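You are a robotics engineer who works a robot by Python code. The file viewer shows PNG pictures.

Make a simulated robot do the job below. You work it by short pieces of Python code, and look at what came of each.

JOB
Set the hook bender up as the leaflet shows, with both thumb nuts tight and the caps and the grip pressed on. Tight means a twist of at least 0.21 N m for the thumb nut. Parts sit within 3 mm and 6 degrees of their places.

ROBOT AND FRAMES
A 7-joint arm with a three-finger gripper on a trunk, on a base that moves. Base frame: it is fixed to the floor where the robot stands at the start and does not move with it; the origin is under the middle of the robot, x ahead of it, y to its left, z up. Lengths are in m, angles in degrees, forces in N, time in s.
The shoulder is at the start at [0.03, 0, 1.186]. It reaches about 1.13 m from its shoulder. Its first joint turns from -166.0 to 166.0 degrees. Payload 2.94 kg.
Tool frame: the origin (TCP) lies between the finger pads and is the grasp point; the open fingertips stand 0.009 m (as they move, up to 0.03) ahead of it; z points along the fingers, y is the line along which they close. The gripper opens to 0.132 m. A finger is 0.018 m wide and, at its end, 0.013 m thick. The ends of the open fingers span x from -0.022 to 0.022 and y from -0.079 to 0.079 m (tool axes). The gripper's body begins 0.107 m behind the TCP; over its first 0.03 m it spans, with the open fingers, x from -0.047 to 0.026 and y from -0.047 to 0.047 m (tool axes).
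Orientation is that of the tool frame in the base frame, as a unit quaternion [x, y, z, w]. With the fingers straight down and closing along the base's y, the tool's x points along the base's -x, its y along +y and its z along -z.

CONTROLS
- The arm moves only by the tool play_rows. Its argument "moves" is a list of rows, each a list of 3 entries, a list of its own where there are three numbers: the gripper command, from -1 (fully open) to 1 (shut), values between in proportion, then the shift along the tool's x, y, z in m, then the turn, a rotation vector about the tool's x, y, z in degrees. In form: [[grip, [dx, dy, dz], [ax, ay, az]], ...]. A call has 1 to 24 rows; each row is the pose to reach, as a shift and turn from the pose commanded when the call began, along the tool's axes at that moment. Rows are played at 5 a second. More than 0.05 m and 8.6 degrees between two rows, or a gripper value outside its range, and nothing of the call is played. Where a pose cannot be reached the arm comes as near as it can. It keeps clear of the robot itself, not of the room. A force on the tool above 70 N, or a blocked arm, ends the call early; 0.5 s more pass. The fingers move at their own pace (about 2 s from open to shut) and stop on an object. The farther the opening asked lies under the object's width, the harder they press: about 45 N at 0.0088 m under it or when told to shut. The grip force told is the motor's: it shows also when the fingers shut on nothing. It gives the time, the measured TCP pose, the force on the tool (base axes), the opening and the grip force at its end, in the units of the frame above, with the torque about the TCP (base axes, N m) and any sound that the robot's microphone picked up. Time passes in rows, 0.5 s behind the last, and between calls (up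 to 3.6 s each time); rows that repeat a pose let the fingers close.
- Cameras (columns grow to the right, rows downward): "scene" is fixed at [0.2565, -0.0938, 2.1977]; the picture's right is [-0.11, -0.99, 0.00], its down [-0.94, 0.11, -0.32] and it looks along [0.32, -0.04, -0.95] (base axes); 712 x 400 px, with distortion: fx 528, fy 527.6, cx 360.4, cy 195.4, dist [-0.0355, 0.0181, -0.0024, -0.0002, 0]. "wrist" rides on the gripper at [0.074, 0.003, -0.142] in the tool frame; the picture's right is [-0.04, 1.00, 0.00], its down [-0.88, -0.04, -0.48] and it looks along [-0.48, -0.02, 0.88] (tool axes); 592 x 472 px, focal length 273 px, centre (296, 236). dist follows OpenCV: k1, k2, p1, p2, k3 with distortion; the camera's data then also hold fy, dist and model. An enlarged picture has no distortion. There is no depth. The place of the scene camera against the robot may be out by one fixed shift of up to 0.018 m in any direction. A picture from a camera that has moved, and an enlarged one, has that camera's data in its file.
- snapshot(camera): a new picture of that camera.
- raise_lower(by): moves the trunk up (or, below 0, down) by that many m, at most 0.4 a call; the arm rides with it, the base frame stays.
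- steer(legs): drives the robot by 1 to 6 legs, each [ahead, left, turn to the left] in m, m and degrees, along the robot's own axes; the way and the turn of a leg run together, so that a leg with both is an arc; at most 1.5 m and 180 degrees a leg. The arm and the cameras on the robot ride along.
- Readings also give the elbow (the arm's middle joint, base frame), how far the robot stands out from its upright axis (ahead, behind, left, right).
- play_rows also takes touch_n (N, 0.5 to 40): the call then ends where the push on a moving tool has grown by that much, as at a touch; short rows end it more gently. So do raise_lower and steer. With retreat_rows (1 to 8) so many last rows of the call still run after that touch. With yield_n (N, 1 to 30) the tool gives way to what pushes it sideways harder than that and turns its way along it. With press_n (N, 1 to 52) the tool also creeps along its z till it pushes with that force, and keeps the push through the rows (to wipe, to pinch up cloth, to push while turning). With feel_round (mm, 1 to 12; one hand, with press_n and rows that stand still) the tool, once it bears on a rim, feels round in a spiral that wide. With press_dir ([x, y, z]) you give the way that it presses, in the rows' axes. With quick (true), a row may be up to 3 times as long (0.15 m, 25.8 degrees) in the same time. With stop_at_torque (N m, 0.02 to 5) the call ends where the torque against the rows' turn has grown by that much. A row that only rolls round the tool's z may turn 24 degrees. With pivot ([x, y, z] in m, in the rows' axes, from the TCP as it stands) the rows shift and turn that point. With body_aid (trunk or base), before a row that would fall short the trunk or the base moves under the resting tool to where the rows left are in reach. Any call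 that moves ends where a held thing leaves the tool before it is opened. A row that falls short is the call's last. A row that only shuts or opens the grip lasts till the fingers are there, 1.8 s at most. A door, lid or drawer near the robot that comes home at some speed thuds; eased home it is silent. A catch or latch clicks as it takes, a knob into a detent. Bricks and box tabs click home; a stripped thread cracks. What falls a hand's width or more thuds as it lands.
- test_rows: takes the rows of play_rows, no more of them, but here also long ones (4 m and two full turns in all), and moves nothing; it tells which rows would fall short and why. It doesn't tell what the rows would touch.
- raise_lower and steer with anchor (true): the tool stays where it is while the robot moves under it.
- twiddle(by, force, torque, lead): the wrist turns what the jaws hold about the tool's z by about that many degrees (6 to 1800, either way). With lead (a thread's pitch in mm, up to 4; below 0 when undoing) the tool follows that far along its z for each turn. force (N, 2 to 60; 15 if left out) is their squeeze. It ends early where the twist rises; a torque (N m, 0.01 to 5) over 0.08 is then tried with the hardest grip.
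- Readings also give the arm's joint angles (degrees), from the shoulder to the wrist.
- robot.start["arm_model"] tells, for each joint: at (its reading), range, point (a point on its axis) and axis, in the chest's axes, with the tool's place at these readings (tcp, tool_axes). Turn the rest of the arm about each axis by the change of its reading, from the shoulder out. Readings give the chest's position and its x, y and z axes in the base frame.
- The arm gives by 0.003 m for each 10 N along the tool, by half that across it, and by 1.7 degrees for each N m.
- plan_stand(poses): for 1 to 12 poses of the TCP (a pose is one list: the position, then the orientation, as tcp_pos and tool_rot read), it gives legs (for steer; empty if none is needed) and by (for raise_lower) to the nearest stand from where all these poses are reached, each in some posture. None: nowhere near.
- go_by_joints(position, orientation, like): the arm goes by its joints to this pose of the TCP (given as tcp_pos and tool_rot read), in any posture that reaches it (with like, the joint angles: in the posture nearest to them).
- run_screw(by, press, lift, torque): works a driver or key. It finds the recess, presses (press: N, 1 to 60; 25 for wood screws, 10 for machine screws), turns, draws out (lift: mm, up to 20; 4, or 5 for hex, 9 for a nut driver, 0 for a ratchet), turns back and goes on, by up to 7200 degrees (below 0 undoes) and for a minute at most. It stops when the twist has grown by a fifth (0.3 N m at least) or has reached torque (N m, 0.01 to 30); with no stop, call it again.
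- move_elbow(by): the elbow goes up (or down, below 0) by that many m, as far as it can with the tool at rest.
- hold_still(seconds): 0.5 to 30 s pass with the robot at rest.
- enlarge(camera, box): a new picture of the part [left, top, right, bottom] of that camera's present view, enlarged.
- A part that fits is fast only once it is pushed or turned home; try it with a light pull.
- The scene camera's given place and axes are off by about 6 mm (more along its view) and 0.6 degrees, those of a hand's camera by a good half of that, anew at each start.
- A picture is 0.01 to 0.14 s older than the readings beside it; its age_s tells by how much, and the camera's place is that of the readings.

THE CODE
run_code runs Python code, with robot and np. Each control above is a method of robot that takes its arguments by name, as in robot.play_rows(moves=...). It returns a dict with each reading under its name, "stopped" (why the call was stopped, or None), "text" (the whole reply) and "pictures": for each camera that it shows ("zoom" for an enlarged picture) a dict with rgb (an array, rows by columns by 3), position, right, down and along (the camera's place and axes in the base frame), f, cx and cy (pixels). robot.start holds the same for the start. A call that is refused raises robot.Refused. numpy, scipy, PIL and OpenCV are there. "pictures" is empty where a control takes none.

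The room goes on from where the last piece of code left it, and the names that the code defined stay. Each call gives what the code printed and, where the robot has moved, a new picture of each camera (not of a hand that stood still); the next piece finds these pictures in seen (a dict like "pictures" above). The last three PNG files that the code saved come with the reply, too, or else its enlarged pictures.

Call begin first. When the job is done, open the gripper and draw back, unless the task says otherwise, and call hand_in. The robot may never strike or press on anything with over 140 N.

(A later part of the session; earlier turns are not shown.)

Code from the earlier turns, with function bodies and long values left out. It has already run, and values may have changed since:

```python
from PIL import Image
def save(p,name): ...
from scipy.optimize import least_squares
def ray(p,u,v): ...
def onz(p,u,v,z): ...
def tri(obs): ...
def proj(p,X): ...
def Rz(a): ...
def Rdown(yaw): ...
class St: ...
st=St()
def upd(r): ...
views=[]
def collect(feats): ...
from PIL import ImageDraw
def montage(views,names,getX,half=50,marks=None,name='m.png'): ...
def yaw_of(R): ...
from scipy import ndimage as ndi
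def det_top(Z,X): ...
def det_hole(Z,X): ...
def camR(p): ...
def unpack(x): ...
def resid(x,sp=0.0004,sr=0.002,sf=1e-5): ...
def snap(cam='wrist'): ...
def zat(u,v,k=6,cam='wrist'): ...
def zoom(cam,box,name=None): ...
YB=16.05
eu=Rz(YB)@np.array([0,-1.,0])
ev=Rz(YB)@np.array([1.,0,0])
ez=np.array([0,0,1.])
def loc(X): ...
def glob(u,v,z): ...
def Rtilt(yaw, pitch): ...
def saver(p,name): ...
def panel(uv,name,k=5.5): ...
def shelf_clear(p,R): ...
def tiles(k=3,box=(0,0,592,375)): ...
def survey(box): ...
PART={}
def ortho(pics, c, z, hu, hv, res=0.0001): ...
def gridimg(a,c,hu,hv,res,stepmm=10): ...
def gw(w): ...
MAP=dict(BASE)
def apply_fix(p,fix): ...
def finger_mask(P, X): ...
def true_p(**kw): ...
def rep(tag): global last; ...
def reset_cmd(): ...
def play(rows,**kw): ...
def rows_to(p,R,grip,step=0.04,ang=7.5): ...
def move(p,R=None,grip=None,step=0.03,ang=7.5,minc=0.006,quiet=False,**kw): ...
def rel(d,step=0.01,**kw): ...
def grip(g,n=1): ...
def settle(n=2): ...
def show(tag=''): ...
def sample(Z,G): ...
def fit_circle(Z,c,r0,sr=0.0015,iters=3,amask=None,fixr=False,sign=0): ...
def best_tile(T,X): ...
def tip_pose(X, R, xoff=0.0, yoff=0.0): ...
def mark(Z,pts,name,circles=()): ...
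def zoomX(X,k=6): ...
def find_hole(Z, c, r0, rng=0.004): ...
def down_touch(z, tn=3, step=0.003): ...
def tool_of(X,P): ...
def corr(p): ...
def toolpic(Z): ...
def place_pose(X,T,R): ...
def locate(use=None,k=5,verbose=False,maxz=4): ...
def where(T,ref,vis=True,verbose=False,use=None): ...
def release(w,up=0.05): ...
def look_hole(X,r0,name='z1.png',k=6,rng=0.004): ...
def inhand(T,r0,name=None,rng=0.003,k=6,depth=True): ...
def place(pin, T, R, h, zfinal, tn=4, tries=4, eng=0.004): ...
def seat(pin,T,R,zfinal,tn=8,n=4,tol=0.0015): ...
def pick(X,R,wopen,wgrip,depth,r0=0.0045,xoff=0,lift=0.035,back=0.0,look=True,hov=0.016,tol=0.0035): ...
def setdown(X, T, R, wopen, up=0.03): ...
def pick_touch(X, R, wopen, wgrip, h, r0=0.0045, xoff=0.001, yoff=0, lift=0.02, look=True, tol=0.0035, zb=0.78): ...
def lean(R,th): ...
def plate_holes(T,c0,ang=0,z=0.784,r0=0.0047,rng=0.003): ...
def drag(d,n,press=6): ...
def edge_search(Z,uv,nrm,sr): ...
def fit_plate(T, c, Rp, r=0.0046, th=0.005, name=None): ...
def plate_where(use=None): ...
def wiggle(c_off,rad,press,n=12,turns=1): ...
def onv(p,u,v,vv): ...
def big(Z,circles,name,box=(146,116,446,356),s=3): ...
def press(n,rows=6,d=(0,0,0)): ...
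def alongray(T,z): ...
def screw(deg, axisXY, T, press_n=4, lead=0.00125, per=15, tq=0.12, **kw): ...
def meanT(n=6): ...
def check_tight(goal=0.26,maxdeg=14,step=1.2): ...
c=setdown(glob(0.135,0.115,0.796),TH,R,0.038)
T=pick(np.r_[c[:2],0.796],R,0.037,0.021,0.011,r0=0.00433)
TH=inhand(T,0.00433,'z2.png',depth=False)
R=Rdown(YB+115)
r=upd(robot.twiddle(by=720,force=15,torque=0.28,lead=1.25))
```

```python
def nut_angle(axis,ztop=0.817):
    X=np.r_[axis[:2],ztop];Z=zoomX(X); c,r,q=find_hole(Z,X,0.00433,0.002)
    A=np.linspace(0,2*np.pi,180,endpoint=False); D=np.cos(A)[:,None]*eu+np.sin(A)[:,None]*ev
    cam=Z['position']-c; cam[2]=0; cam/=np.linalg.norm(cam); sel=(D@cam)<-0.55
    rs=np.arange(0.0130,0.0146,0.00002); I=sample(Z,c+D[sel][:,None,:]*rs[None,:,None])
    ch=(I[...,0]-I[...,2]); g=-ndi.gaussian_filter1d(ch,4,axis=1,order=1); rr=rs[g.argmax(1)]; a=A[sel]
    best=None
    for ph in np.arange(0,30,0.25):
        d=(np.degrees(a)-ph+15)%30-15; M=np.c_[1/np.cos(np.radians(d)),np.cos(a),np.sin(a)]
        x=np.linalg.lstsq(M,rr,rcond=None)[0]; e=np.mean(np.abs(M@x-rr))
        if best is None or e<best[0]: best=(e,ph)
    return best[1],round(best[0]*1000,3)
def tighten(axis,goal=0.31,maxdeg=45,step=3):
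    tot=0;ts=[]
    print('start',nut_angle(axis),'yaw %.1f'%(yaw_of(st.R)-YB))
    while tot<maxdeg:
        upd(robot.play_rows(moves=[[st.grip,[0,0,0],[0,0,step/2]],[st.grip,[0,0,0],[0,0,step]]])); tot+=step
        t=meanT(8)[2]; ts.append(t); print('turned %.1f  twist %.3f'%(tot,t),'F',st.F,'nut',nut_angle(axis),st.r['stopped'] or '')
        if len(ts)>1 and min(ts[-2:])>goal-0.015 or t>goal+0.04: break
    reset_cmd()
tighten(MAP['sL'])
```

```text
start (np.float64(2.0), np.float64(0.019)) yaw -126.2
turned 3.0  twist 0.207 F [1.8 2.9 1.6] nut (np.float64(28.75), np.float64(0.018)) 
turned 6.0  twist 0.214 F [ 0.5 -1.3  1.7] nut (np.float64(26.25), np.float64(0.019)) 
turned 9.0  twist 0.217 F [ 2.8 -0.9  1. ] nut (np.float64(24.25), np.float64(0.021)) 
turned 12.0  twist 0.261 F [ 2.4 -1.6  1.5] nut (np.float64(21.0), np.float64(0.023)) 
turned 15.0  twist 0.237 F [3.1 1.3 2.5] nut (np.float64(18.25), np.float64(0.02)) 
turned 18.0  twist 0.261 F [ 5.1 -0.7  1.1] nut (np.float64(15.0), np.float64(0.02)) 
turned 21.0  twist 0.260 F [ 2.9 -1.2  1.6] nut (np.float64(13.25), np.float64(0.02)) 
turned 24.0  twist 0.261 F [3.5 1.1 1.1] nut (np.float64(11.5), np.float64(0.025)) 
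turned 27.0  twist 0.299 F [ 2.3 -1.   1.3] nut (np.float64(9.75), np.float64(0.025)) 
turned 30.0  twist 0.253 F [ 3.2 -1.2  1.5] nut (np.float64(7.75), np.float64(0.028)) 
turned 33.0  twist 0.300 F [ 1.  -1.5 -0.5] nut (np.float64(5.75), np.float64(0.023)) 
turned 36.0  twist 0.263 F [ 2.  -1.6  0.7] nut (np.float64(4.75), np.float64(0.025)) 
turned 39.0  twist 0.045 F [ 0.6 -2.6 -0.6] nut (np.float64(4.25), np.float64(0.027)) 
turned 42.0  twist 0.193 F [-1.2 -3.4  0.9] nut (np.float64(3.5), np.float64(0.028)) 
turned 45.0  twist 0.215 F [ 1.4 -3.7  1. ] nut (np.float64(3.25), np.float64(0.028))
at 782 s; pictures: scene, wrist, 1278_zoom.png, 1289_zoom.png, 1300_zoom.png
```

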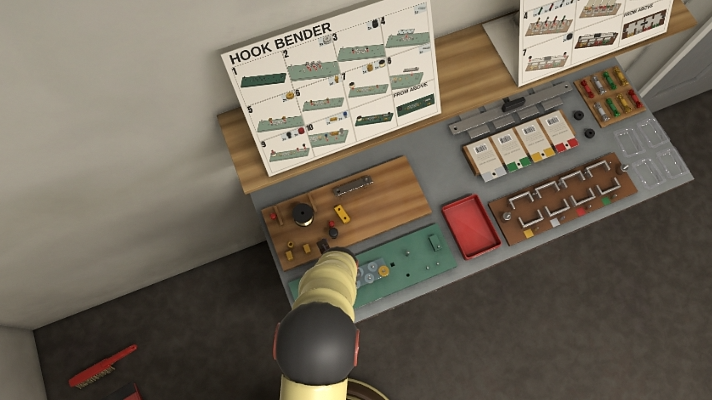

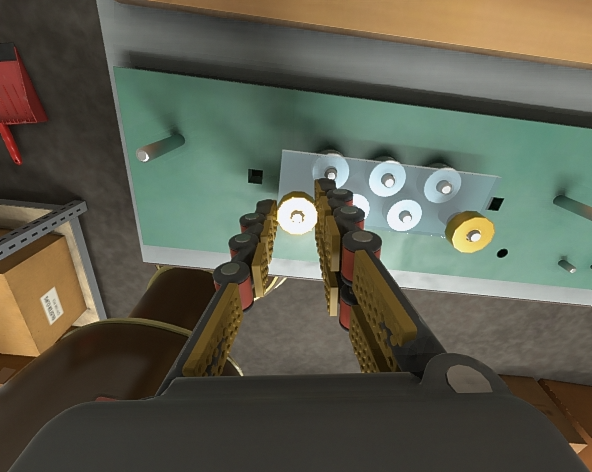

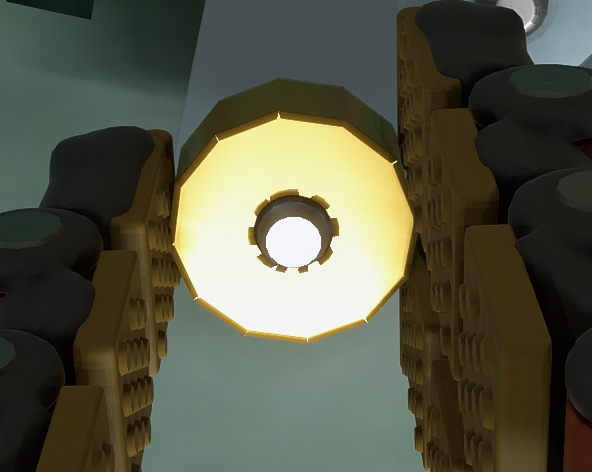

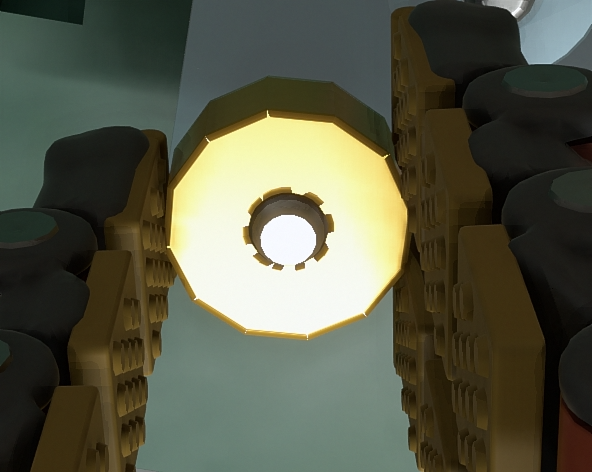

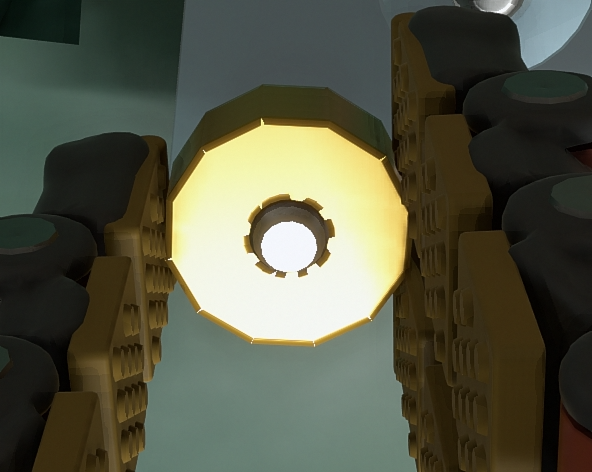

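```python
def regrip_flats(axis,near=10,z=0.8345):
    grip(gw(0.038)); settle(1)
    move(np.r_[axis[:2],z],Rdown(YB+near)); ph,e=nut_angle(axis)
    y=ph+30*np.round((near-ph)/30)+2; move(np.r_[axis[:2],z+0.001],Rdown(YB+y)); move(np.r_[axis[:2],z],Rdown(YB+y)); print('phase',ph,e,'Tz free %.3f'%meanT(6)[2])
    grip(1.0); settle(3); show('gripped')
regrip_flats(MAP['sL'],near=-40); tighten(MAP['sL'],goal=0.305,maxdeg=12,step=2.4)
```

```text
phase 3.0 0.009 Tz free -0.003
gripped loc [-59.4 -25.2 835.1] cmd [-59.8 -25.1 834.6] yaw-YB -25.2 lean uv [ 0.1 -0.1] F uvz [-1.   2.4  1.4] T [ 0.03 -0.02 -0.03] w 0.026 gf 45.0 t 792.8 
start (np.float64(3.75), np.float64(0.007)) yaw -25.2
turned 2.4  twist 0.200 F [ 2.2 -1.8  1.5] nut (np.float64(3.5), np.float64(0.009)) 
turned 4.8  twist 0.214 F [ 3.9 -2.2 -0.1] nut (np.float64(2.25), np.float64(0.009)) 
turned 7.2  twist 0.202 F [ 2.2 -4.3  0.7] nut (np.float64(1.75), np.float64(0.009)) 
turned 9.6  twist 0.226 F [ 1.1 -5.4 -0.1] nut (np.float64(1.25), np.float64(0.008)) 
turned 12.0  twist 0.206 F [ 0.6 -0.3  0.8] nut (np.float64(0.75), np.float64(0.011))
at 808 s; pictures: scene, wrist, 1351_zoom.png, 1362_zoom.png, 1373_zoom.png
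```

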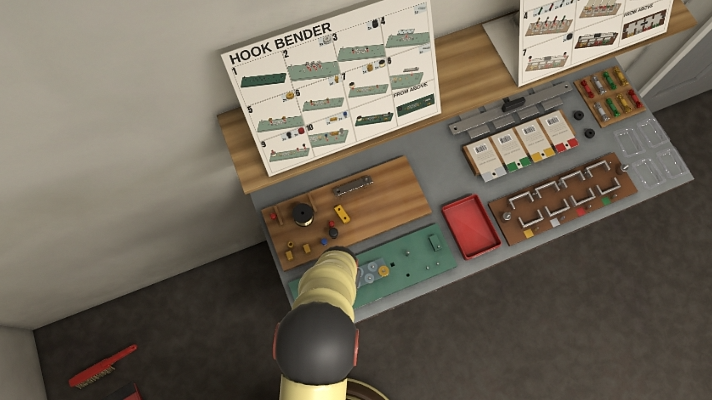

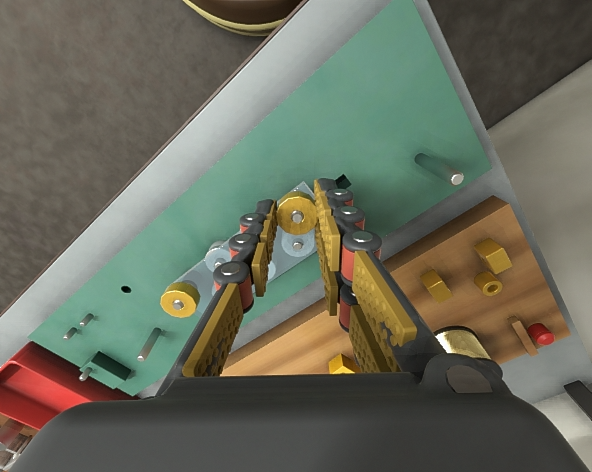

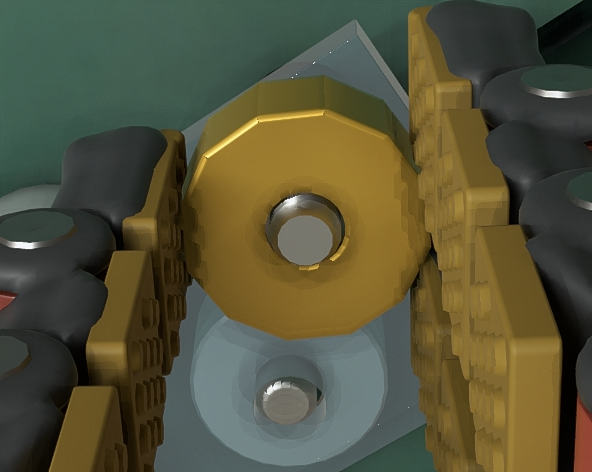

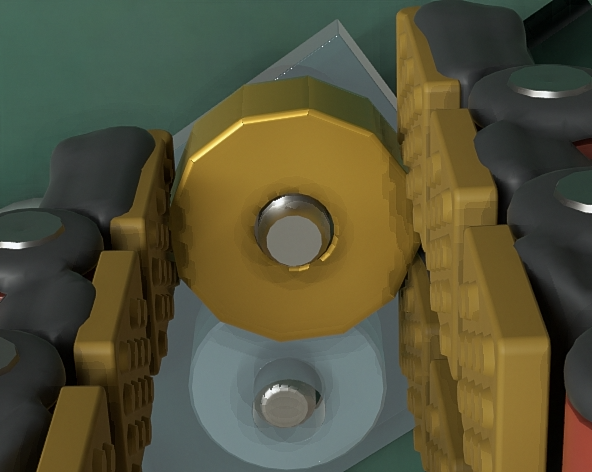

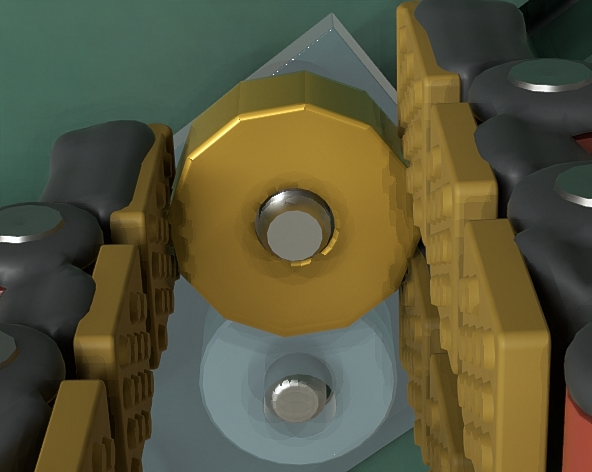

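```python
release(0.038,0.035)
move(np.r_[MAP['sR'][:2],0.87],Rdown(YB+10)); move(np.r_[MAP['sR'][:2],0.845],Rdown(YB+10),step=0.01)
regrip_flats(MAP['sR'],near=30); tighten(MAP['sR'],goal=0.305,maxdeg=48,step=3)
```

```text
phase 3.5 0.012 Tz free 0.005
gripped loc [ 58.8 -24.8 833.7] cmd [ 60.  -25.2 834.6] yaw-YB 35.4 lean uv [0.1 0.1] F uvz [ 2.7 -0.6  0.4] T [-0.04  0.   -0.04] w 0.026 gf 45.1 t 820.7 
start (np.float64(3.5), np.float64(0.013)) yaw 35.4
turned 3.0  twist 0.178 F [ 0.  -1.9 -0.7] nut (np.float64(2.75), np.float64(0.013)) 
turned 6.0  twist 0.149 F [-0.6 -2.8 -0.5] nut (np.float64(2.25), np.float64(0.012)) 
turned 9.0  twist 0.149 F [-1.2 -1.5  0.6] nut (np.float64(1.5), np.float64(0.012)) 
turned 12.0  twist 0.144 F [-1.5 -1.2  0.4] nut (np.float64(1.25), np.float64(0.017)) 
turned 15.0  twist 0.152 F [-2.1 -5.3  0.2] nut (np.float64(0.75), np.float64(0.011)) 
turned 18.0  twist 0.154 F [-5.4 -6.  -0.1] nut (np.float64(0.25), np.float64(0.01)) 
turned 21.0  twist 0.164 F [-2.3 -4.5  0. ] nut (np.float64(29.75), np.float64(0.011)) 
turned 24.0  twist 0.146 F [-3.8 -3.2  0.1] nut (np.float64(29.25), np.float64(0.011)) 
turned 27.0  twist 0.152 F [-6.  -1.7  0.3] nut (np.float64(28.75), np.float64(0.011)) 
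turned 30.0  twist 0.194 F [-6.3 -1.3  0.1] nut (np.float64(27.5), np.float64(0.008)) 
turned 33.0  twist 0.205 F [-4.6 -1.9  0.7] nut (np.float64(25.75), np.float64(0.01)) 
turned 36.0  twist 0.232 F [-4.8 -0.9  0.1] nut (np.float64(22.75), np.float64(0.01)) 
turned 39.0  twist 0.212 F [-4.9 -2.8  0.3] nut (np.float64(20.0), np.float64(0.01)) 
turned 42.0  twist 0.250 F [-4.4 -2.2  0.5] nut (np.float64(17.25), np.float64(0.011)) 
turned 45.0  twist 0.237 F [-5.4 -2.   0.6] nut (np.float64(14.5), np.float64(0.011)) 
turned 48.0  twist 0.235 F [-7.6 -2.   0.1] nut (np.float64(11.75), np.float64(0.01))
at 870 s; pictures: scene, wrist, 1551_zoom.png, 1562_zoom.png, 1573_zoom.png
```

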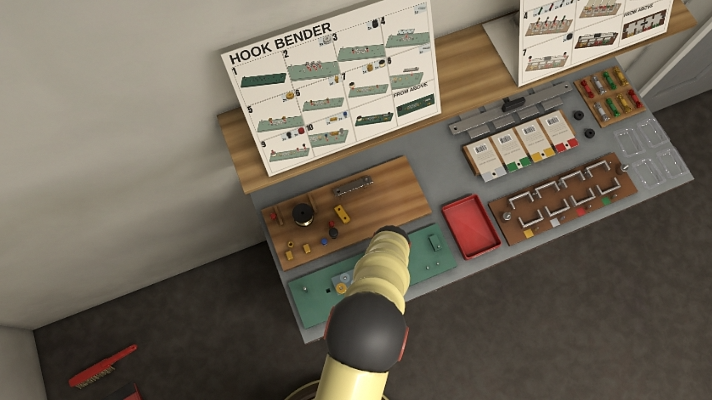

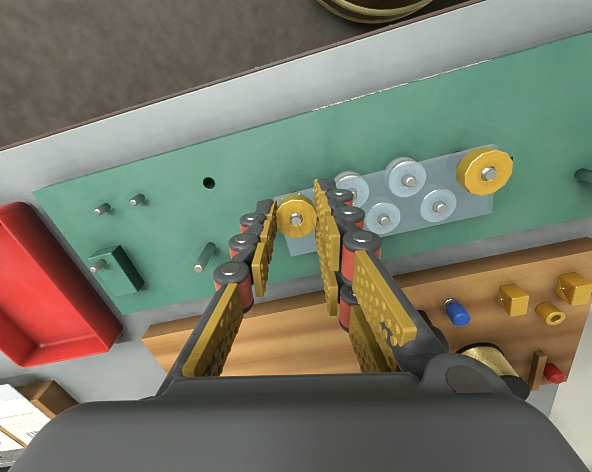

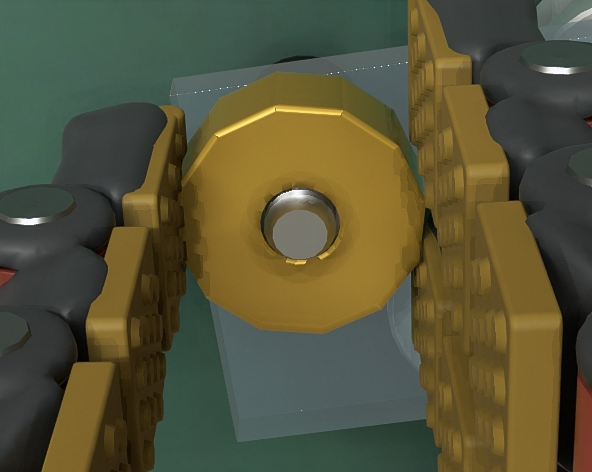

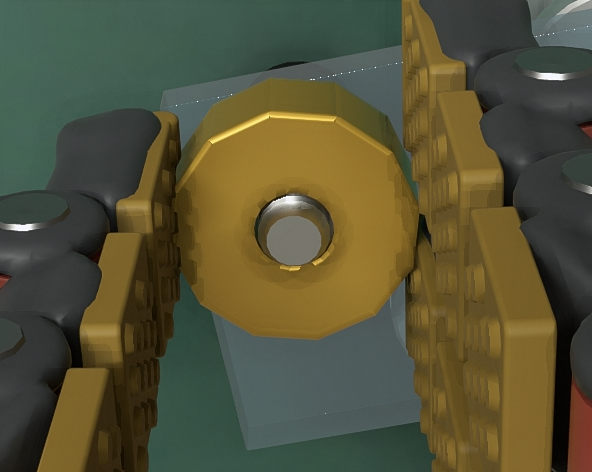

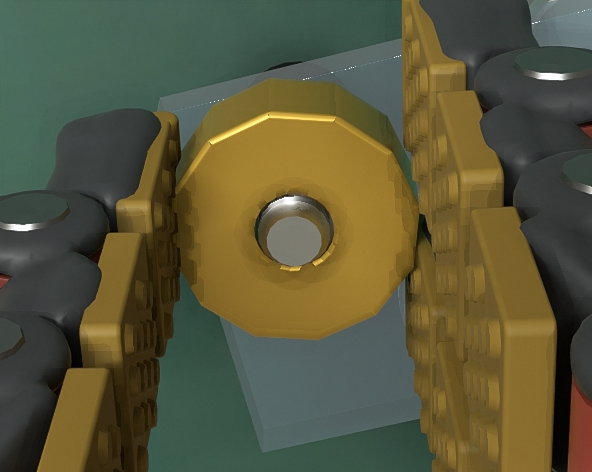

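```python
tighten(MAP['sR'],goal=0.305,maxdeg=36,step=3)
```

```text
start (np.float64(11.75), np.float64(0.009)) yaw -12.3
turned 3.0  twist 0.261 F [-5.9 -1.3  0.7] nut (np.float64(8.75), np.float64(0.012)) 
turned 6.0  twist 0.241 F [-4.9 -0.7 -0.9] nut (np.float64(6.75), np.float64(0.014)) 
turned 9.0  twist 0.253 F [-5.9 -1.8  0.9] nut (np.float64(5.25), np.float64(0.015)) 
turned 12.0  twist 0.255 F [-2.6 -0.1  0.4] nut (np.float64(3.75), np.float64(0.014)) 
turned 15.0  twist -0.010 F [-0.8 -2.   2.3] nut (np.float64(3.25), np.float64(0.014)) 
turned 18.0  twist 0.211 F [-1.5 -2.1  0.2] nut (np.float64(2.5), np.float64(0.013)) 
turned 21.0  twist 0.212 F [-1.4 -0.2  0.6] nut (np.float64(1.5), np.float64(0.01)) 
turned 24.0  twist 0.225 F [-2.4 -1.6  0.5] nut (np.float64(1.75), np.float64(0.011)) 
turned 27.0  twist 0.235 F [-0.6 -1.9  0.4] nut (np.float64(0.5), np.float64(0.012)) 
turned 30.0  twist 0.254 F [-2.8 -2.7  0.9] nut (np.float64(0.75), np.float64(0.013)) 
turned 33.0  twist 0.294 F [-2.7 -2.   0.5] nut (np.float64(0.75), np.float64(0.01)) 
turned 36.0  twist 0.256 F [-2.7 -1.3 -0.5] nut (np.float64(0.75), np.float64(0.015))
at 907 s; pictures: scene, wrist, 1686_zoom.png, 1697_zoom.png, 1708_zoom.png
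```

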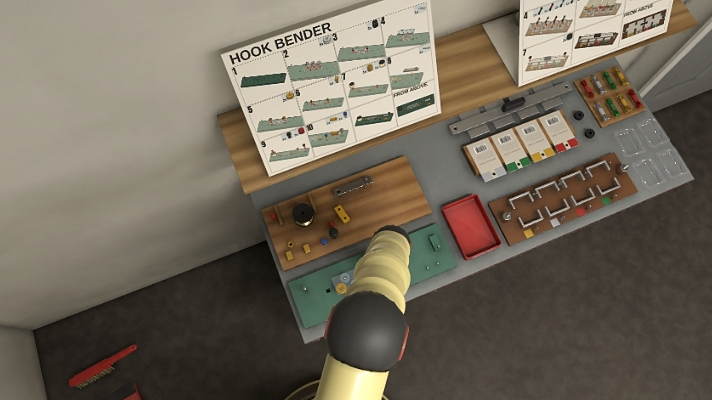

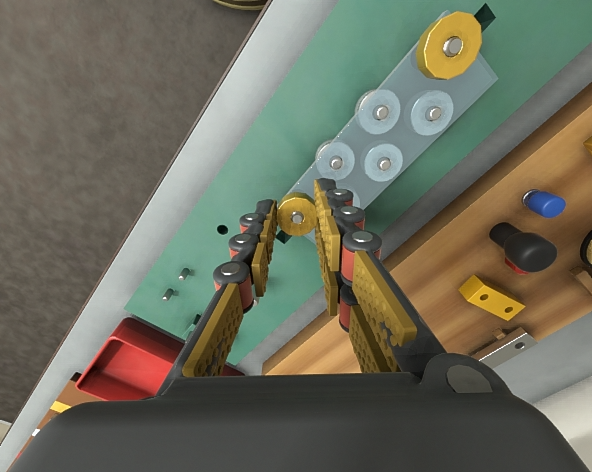

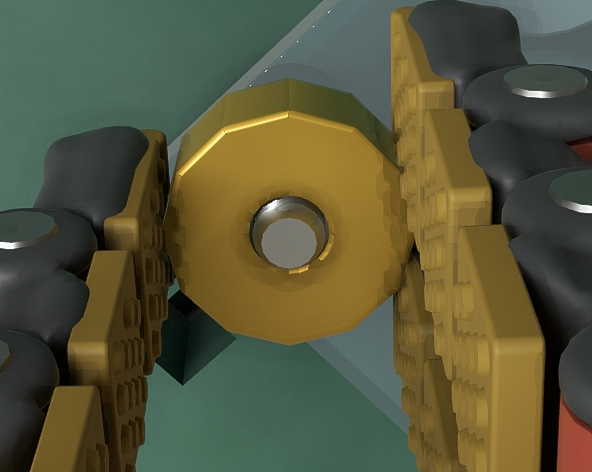

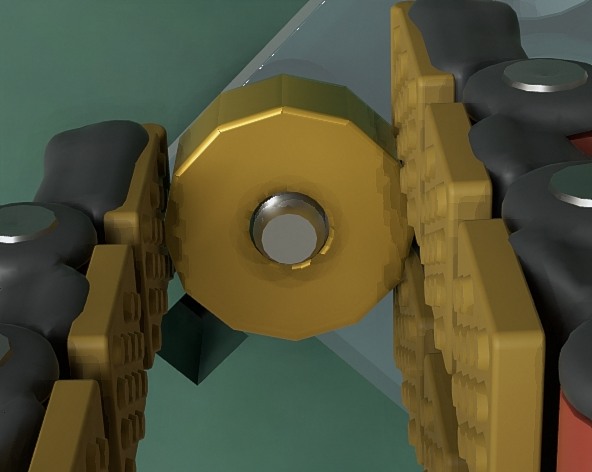

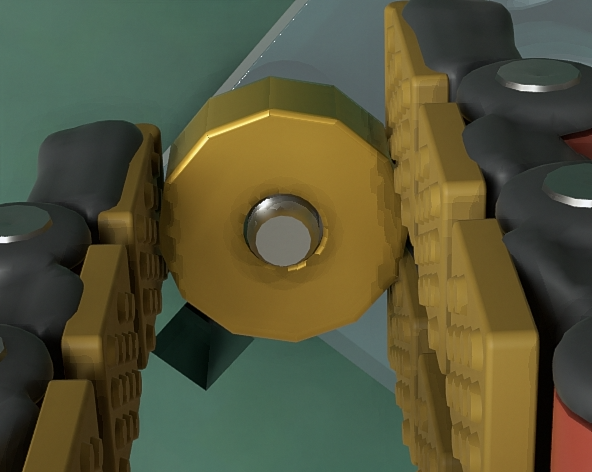

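```python
release(0.038,0.06)
move(glob(-0.04,0.05,0.90),Rdown(YB),grip=gw(0.10))
R=Rdown(YB+90); move(glob(-0.08,0.10,0.865),R); settle(); show()
Z=zoomX(glob(-0.13,0.113,0.79),5); save(Z,'z1.png'); GV=[Z]
R=Rdown(YB-90); move(glob(-0.13,0.09,0.875),Rdown(YB)); move(glob(-0.18,0.10,0.865),R); settle(); show()
Z=zoomX(glob(-0.13,0.113,0.79),5); save(Z,'z2.png'); GV.append(Z)
R=Rdown(YB); move(glob(-0.13,0.11,0.86),R); settle(); show()
Z=zoomX(glob(-0.13,0.113,0.79),3.2); save(Z,'z3.png'); GV.append(Z)
```

```text
loc [-79.2 100.2 863.7] cmd [-79.8 100.  864.7] yaw-YB 89.7 lean uv [-0.  -0.3] F uvz [-0.7  0.5 -0.1] T [0.01 0.01 0.  ] w 0.0995 gf 0.1 t 916.5 
 loc [-178.4   97.5  864.3] cmd [-179.7   99.5  864.9] yaw-YB -90.0 lean uv [ 0.2 -0. ] F uvz [ 0.2 -0.1 -0.7] T [-0.02  0.03 -0.02] w 0.0995 gf 0.0 t 923.5 
 loc [-129.6  111.7  858.7] cmd [-129.9  110.3  859.8] yaw-YB -0.1 lean uv [-0.2  0.1] F uvz [ 0.8 -0.4 -0.3] T [0.02 0.   0.01] w 0.0995 gf 0.1 t 926.9
at 927 s; pictures: scene, wrist, z1.png, z2.png, z3.png
```

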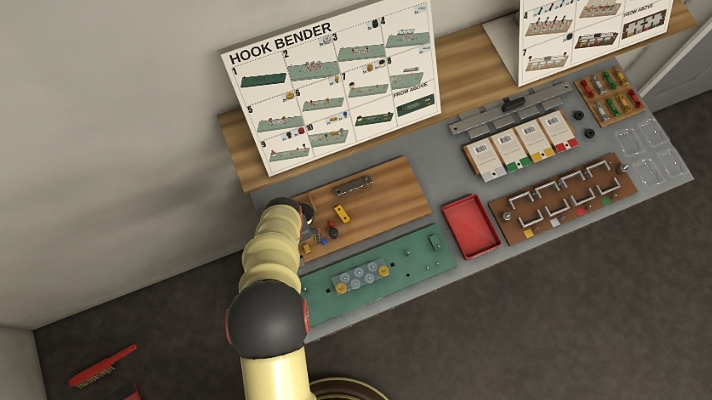

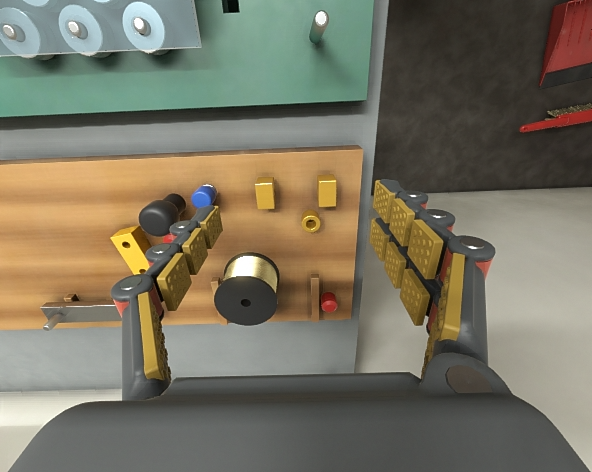

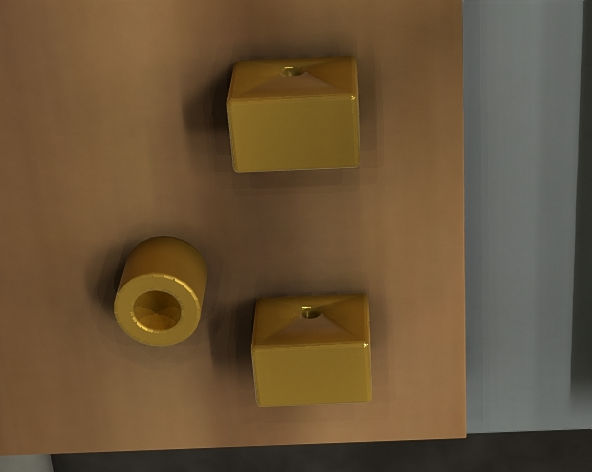

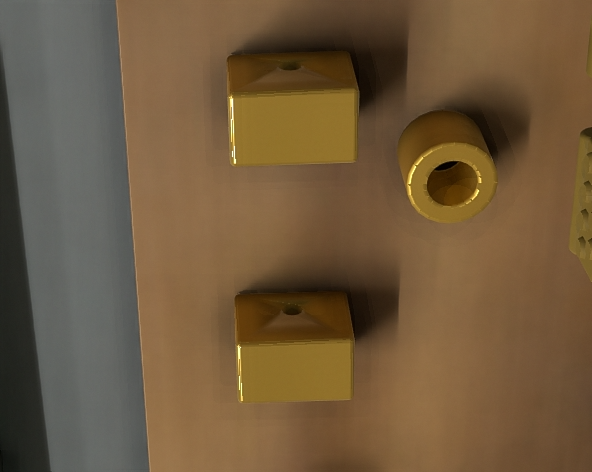

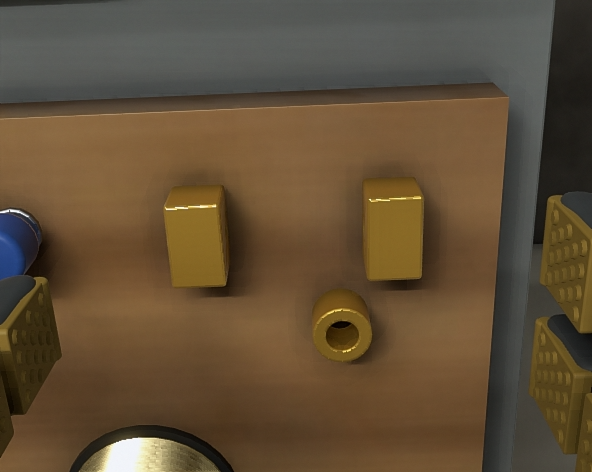

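```python
cs={'gA':[[(228,99),(359,95),(360,167),(233,173)],[(236,343),(355,339),(353,400),(238,403)],[(164,207),(221,203),(229,286),(172,287)]],
'gB':[[(252,347),(371,342),(372,402),(256,407)],[(229,92),(359,89),(357,162),(230,166)],[(364,199),(425,196),(422,279),(367,281)]]}
for n in cs:
    X,res=tri([(GV[i],*np.mean(cs[n][i],0)) for i in range(3)]); PART[n]=X; print(n,loc(X)*1000,res*1000)
    for i in range(3): print((np.array([loc(onz(GV[i],*q,X[2])) for q in cs[n][i]])[:,:2]-loc(X)[:2]).ravel()*1000)
V=views[5];Zs=corr(V['z']['sqR'])
for q in[(280,351),(352,353),(343,437),(272,434)]: pass
Zs=V['z']['sqR']; gridimg(ortho(Zs,loc(MAP['sqR'])[:2],0.7803,0.012,0.012,0.00004),loc(MAP['sqR'])[:2],0.012,0.012,0.00004,2).save('z1.png')
X,res=tri([(GV[0],158,310),(GV[1],452,183),(GV[2],342,336)]);print('bush',loc(X)*1000,res*1000)
```

```text
gA [-105.4822  111.9555  797.1257] [0.2226 0.2472 0.327 ]
[  6.7078  10.6398   6.3974 -11.2877  -7.0864 -10.8455  -7.2033  11.044 ]
[ -6.9858 -10.7487  -6.9842  11.1493   6.7928  10.9479   6.6142 -10.7602]
[  7.287  -10.2515  -6.6494 -10.6705  -6.9169  11.0864   7.6115  10.7523]
gB [-155.1594  112.119   796.9598] [0.4888 0.4918 0.8033]
[  6.1988  10.6137   6.2551 -11.3987  -7.3977 -11.0231  -7.5088  10.9878]
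[ -7.4375 -10.6412  -7.1009  11.0333   6.4648  10.8827   6.3482 -10.898 ]
[  8.3214 -10.3299  -6.438  -10.4589  -6.3202  11.1319   7.633   11.0934]
bush [-141.7691  139.9957  793.6171] [0.4102 0.4346 0.6998]
at 927 s; pictures: z1.png
```

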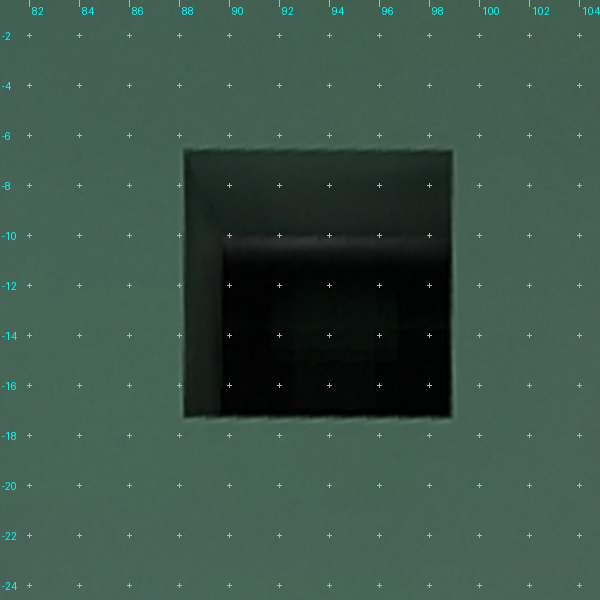

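```python
def fit_rect(Z,c,hu,hv,ang=0,sr=0.0012,name=None,edges=(0,1,2,3)):
    c=np.array(c,float); x=np.array([0,0,np.radians(ang),hu,hv])
    def geom(x,e,t):
        a=np.cos(x[2])*eu+np.sin(x[2])*ev; b=-np.sin(x[2])*eu+np.cos(x[2])*ev; cc=c+x[0]*eu+x[1]*ev
        n,d,h,l=[(a,b,x[3],x[4]),(b,a,x[4],x[3]),(-a,b,x[3],x[4]),(-b,a,x[4],x[3])][e]
        return cc+n*h+t[:,None]*l*d,n,cc,h
    t=np.linspace(-0.8,0.8,15)
    for s in(sr,sr/2,0.0004):
        ob=[]
        for e in edges:
            p,n,_,_=geom(x,e,t); rs=np.arange(-s-0.0002,s+0.0002,0.00004)
            I=sample(Z,p[:,None,:]+rs[None,:,None]*n); g=np.linalg.norm(ndi.gaussian_filter1d(I,2.5,axis=1,order=1),axis=2); g[:,:4]=0;g[:,-4:]=0
            ob.append((e,p+rs[g.argmax(1)][:,None]*n))
        def res(x):
            o=[]
            for e,m in ob:
                _,n,cc,h=geom(x,e,t); o.append(((m-cc)@n-h)*1000)
            return np.r_[np.concatenate(o),(x[3]-hu)*300,(x[4]-hv)*300]
        x=least_squares(res,x,loss='soft_l1',f_scale=0.1,x_scale=1e-3).x
    cc=c+x[0]*eu+x[1]*ev
    if name: mark(Z,[cc],name); im=Image.open(name);d=ImageDraw.Draw(im)
    if name:
        for e in range(4):
            for u,v in proj(Z,geom(x,e,np.linspace(-1,1,15))[0]): d.ellipse([u-1,v-1,u+.5,v+.5],fill='cyan')
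        im.save(name)
    print('rect',(loc(cc)*1000).round(2),'ang %.2f size %.2f x %.2f'%(np.degrees(x[2]),x[3]*2000,x[4]*2000),'q %.2f'%np.mean(np.abs(res(x))<0.12))
    return cc,np.degrees(x[2])
R=Rdown(YB+90); X=glob(-0.1552,0.112,0.797)
move(tip_pose(X+ez*0.04,R,0.0065),R,grip=gw(0.032)); move(tip_pose(X+ez*0.012,R,0.0065),R,step=0.01); settle(1); show()
Z=zoomX(X); c,a=fit_rect(Z,X,0.007,0.011,sr=0.002,name='z1.png')
r=move(tip_pose(c-ez*0.009,R,0.0065),R,step=0.003,touch_n=3,quiet=True); show()
```

```text
loc [-161.8  111.6  838. ] cmd [-161.7  112.   838.5] yaw-YB 89.9 lean uv [0.2 0.1] F uvz [0.6 0.6 0.2] T [ 0.01 -0.01  0.  ] w 0.0321 gf 0.0 t 931.4 
rect [-156.17  112.01  797.  ] ang -0.05 size 13.32 x 21.89 q 0.81
 loc [-162.1  112.8  817.3] cmd [-162.6  112.1  817.5] yaw-YB 89.9 lean uv [0.2 0.1] F uvz [-0.2  0.5 -0.4] T [-0.03  0.03  0.  ] w 0.0321 gf 0.1 t 933.2
at 933 s; pictures: scene, wrist, z1.png
```

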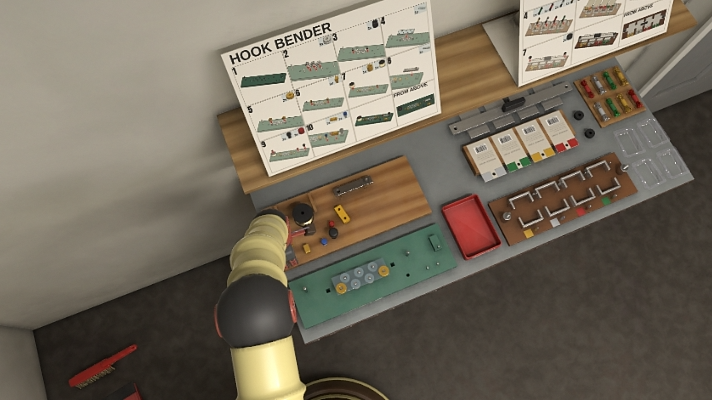

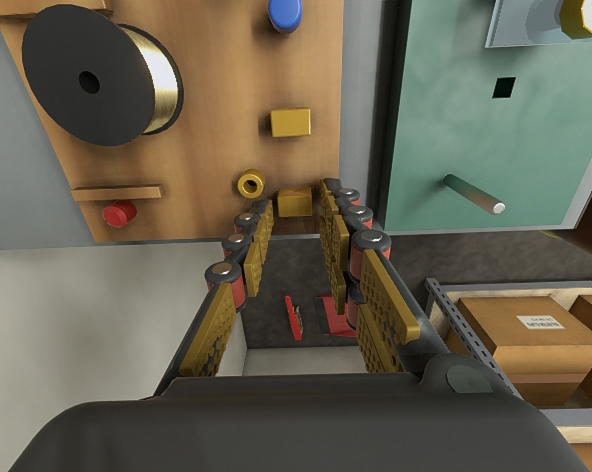

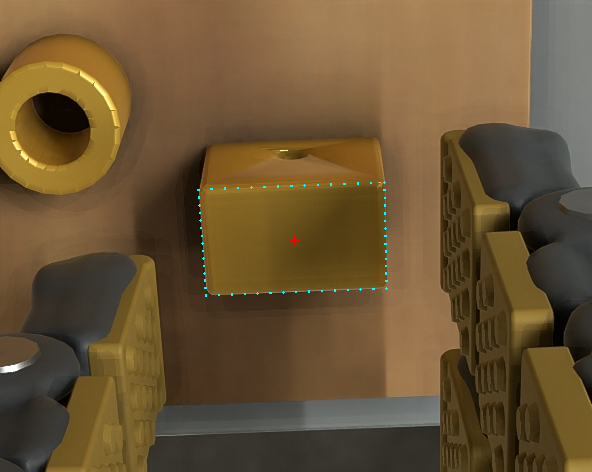

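```python
grip(gw(0.014)); settle(2); show(); P=snap(); T=tool_of(c+0.0003*eu,P)
r=rel([0,0,0.018],step=0.002,touch_n=12); show(); rel([0,0,0.015]); show()
def inhand_rect(T,hu,hv,ang=0,name='z1.png',edges=(0,1,2,3),sr=0.0012):
    P=snap();Z=zat(*proj(P,P['tcp']+P['Rt']@T),6);X=Z['tcp']+Z['Rt']@T
    c,a=fit_rect(Z,X,hu,hv,ang,sr,name,edges); T2=tool_of(c,Z); print('in hand',(T2*1000).round(2),'rel ang %.2f'%(a-(yaw_of(Z['Rt'])-YB))); return T2,a-(yaw_of(Z['Rt'])-YB)
TH,ra=inhand_rect(T,0.007,0.011); TH,ra=inhand_rect(TH,0.0069,0.011,edges=(1,2,3))
```

```text
loc [-162.   112.7  817.5] cmd [-162.6  112.1  817.5] yaw-YB 89.9 lean uv [-0.2  0.1] F uvz [-0.2  0.2  0.4] T [ 0.03 -0.03  0.02] w 0.0221 gf 33.6 t 935.0 
 loc [-161.8  112.3  834.7] cmd [-162.5  112.1  835.4] yaw-YB 89.9 lean uv [-0.2  0.1] F uvz [ 0.4 -0.4 -0.3] T [0.02 0.   0.01] w 0.0221 gf 33.7 t 937.5 
 loc [-162.6  112.2  849.3] cmd [-162.5  112.2  850.3] yaw-YB 89.9 lean uv [-0.2  0. ] F uvz [ 0.1 -0.3 -1.2] T [-0.05 -0.01  0.02] w 0.0221 gf 33.6 t 938.4 
rect [-156.34  111.89  828.41] ang -0.40 size 12.98 x 22.60 q 0.58
in hand [ 6.56  0.46 20.32] rel ang -90.15
rect [-155.93  111.97  828.41] ang 0.32 size 13.80 x 22.47 q 0.72
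in hand [ 6.97  0.39 20.32] rel ang -89.43
at 938 s; pictures: scene, wrist, z1.png
```

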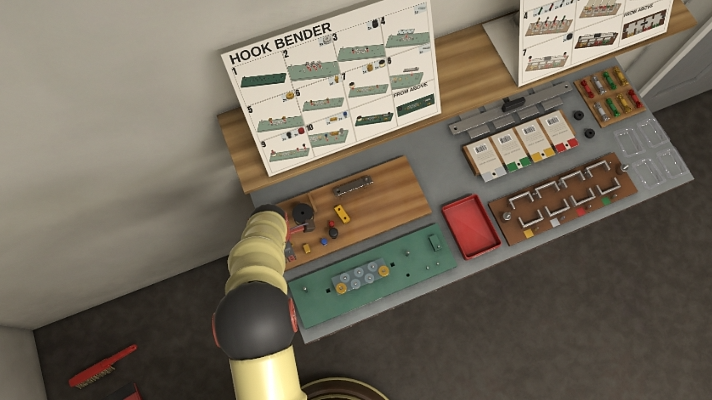

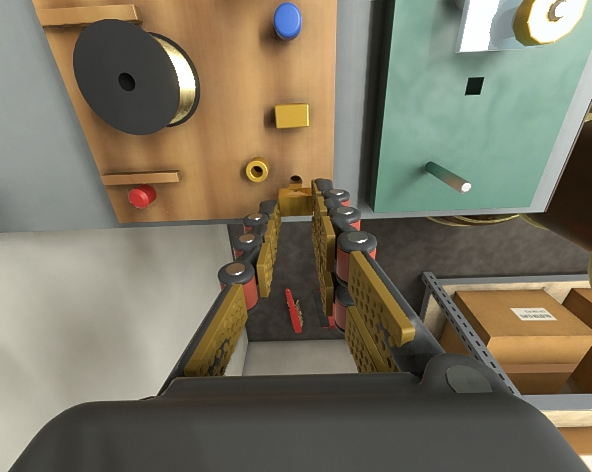

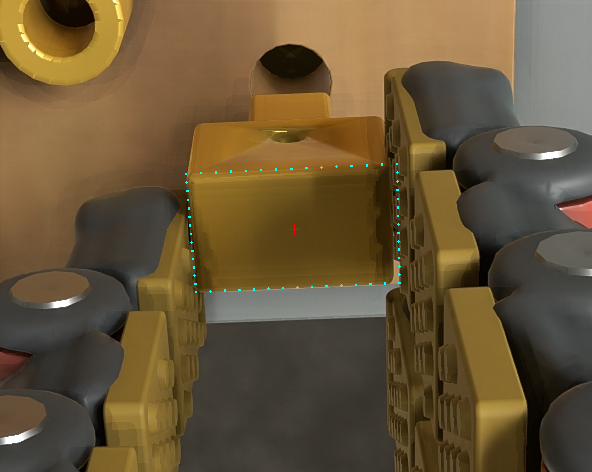

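```python
def overlay(Z,segs,name,box,s=3,gain=1.2):
    a=np.clip((Z['rgb'].astype(float)/255)**0.8*gain*255,0,255).astype(np.uint8)
    im=Image.fromarray(a).crop(box).resize(((box[2]-box[0])*s,(box[3]-box[1])*s),Image.BICUBIC);d=ImageDraw.Draw(im)
    for pts,col in segs:
        for u,v in (proj(Z,pts)-box[:2])*s: d.ellipse([u-1,v-1,u+1,v+1],fill=col)
    im.save(name)
def rectpts(Z,T,hx,hy,dz,n=12):
    t=np.linspace(-1,1,n);o=np.ones(n)
    q=np.r_[np.c_[t*hx,o*hy],np.c_[t*hx,-o*hy],np.c_[o*hx,t*hy],np.c_[-o*hx,t*hy]]
    return Z['tcp']+(T+np.c_[q,np.full(len(q),dz)])@Z['Rt'].T
Z=zoomX(st.p+st.R@TH); TH=np.array([0.0069,0.0,0.0203])
overlay(Z,[(rectpts(Z,TH,0.007,0.011,0),'cyan'),(rectpts(Z,TH,0.007,0.011,0.017),'red'),(rectpts(Z,TH,0.005,0.005,0.029),'blue')],'z1.png',(160,60,440,320),4)
```

```text
at 938 s; pictures: z1.png
```

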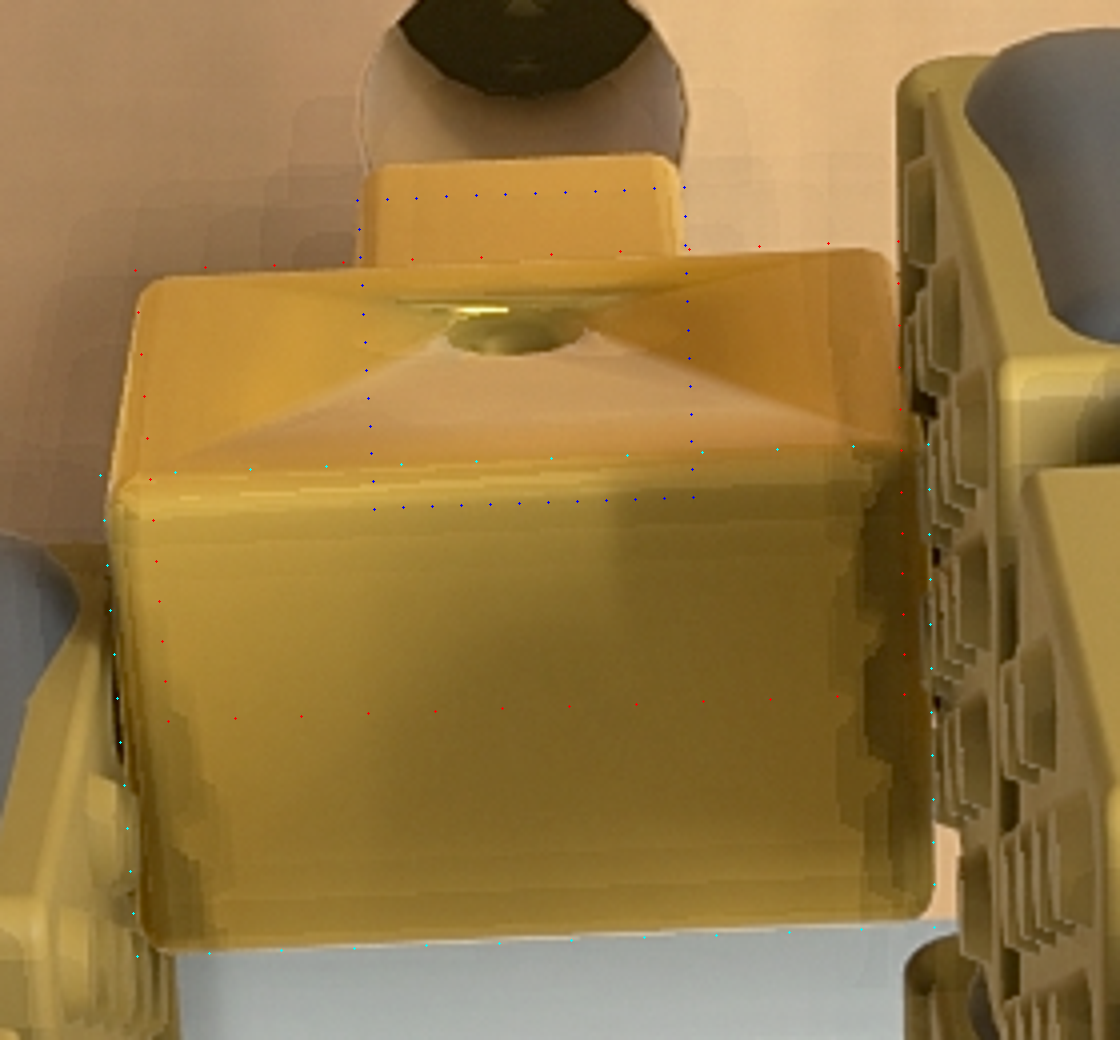

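```python
move(glob(-0.12,0.08,0.90),Rdown(YB+90)); move(glob(0.0,0.03,0.90),Rdown(YB)); R=Rdown(YB-90)
H=MAP['sqR'].copy(); H[2]=0.7803
move(place_pose(H+ez*0.075,TH,R),R); move(place_pose(H+ez*0.05,TH,R),R,step=0.01); move(place_pose(H+ez*0.044,TH,R),R,step=0.005); move(place_pose(H+ez*0.038,TH,R),R,step=0.005); show()
NU=['sR','sL','hole','pivot','b1','b2','stop']
where(TH,H,use=NU,verbose=True)
Z=zoomX(st.p+st.R@TH); mark(Z,[H],'z1.png')
```

```text
loc [ 99.3 -12.3 838.2] cmd [ 99.7 -12.6 838.6] yaw-YB -90.0 lean uv [-0.1  0.2] F uvz [ 0.2  0.1 -0.8] T [0.   0.02 0.  ] w 0.0221 gf 34.2 t 949.1 
fix [-0.09 -0.19  0.41] [-0.01 -0.    0.05] {'sR': 0.2, 'stop': 0.3}
  part rel. target (mm) [-0.12  0.29 38.24]
at 949 s; pictures: scene, wrist, z1.png
```

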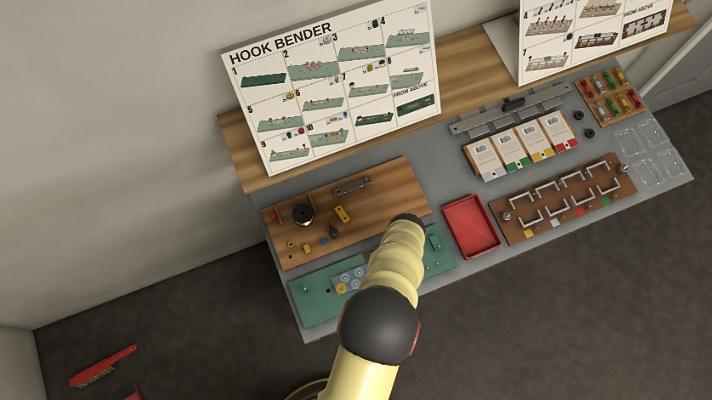

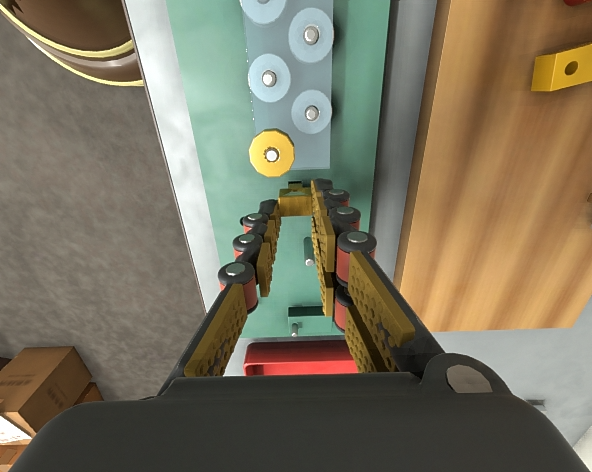

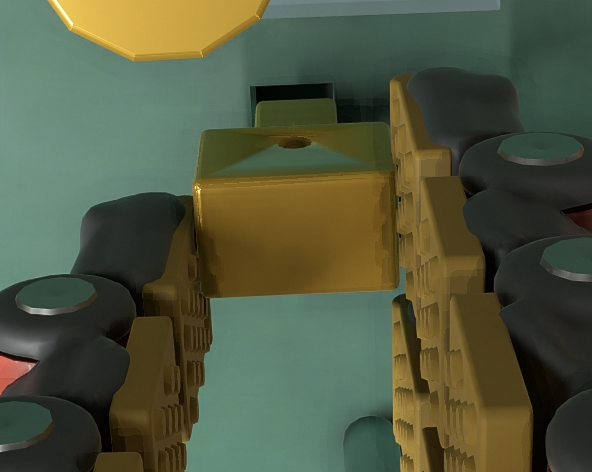

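```python
r=move(place_pose(np.r_[H[:2],0.797],TH,R),R,step=0.0015,touch_n=4,quiet=True); show(); where(TH,H,use=NU,verbose=True)
Z=zoomX(st.p+st.R@TH); save(Z,'z1.png')
```

```text
loc [100.1 -11.8 816.7] cmd [ 99.8 -12.5 817.2] yaw-YB -90.0 lean uv [-0.   0.3] F uvz [ 0.2 -0.4  0.2] T [ 0.01  0.01 -0.01] w 0.0221 gf 33.4 t 952.4 
fix [-0.43 -0.23  0.17] [-0.01 -0.   -0.01] {'stop': 0.1}
  part rel. target (mm) [ 0.73  0.09 16.17]
at 952 s; pictures: scene, wrist, z1.png
```

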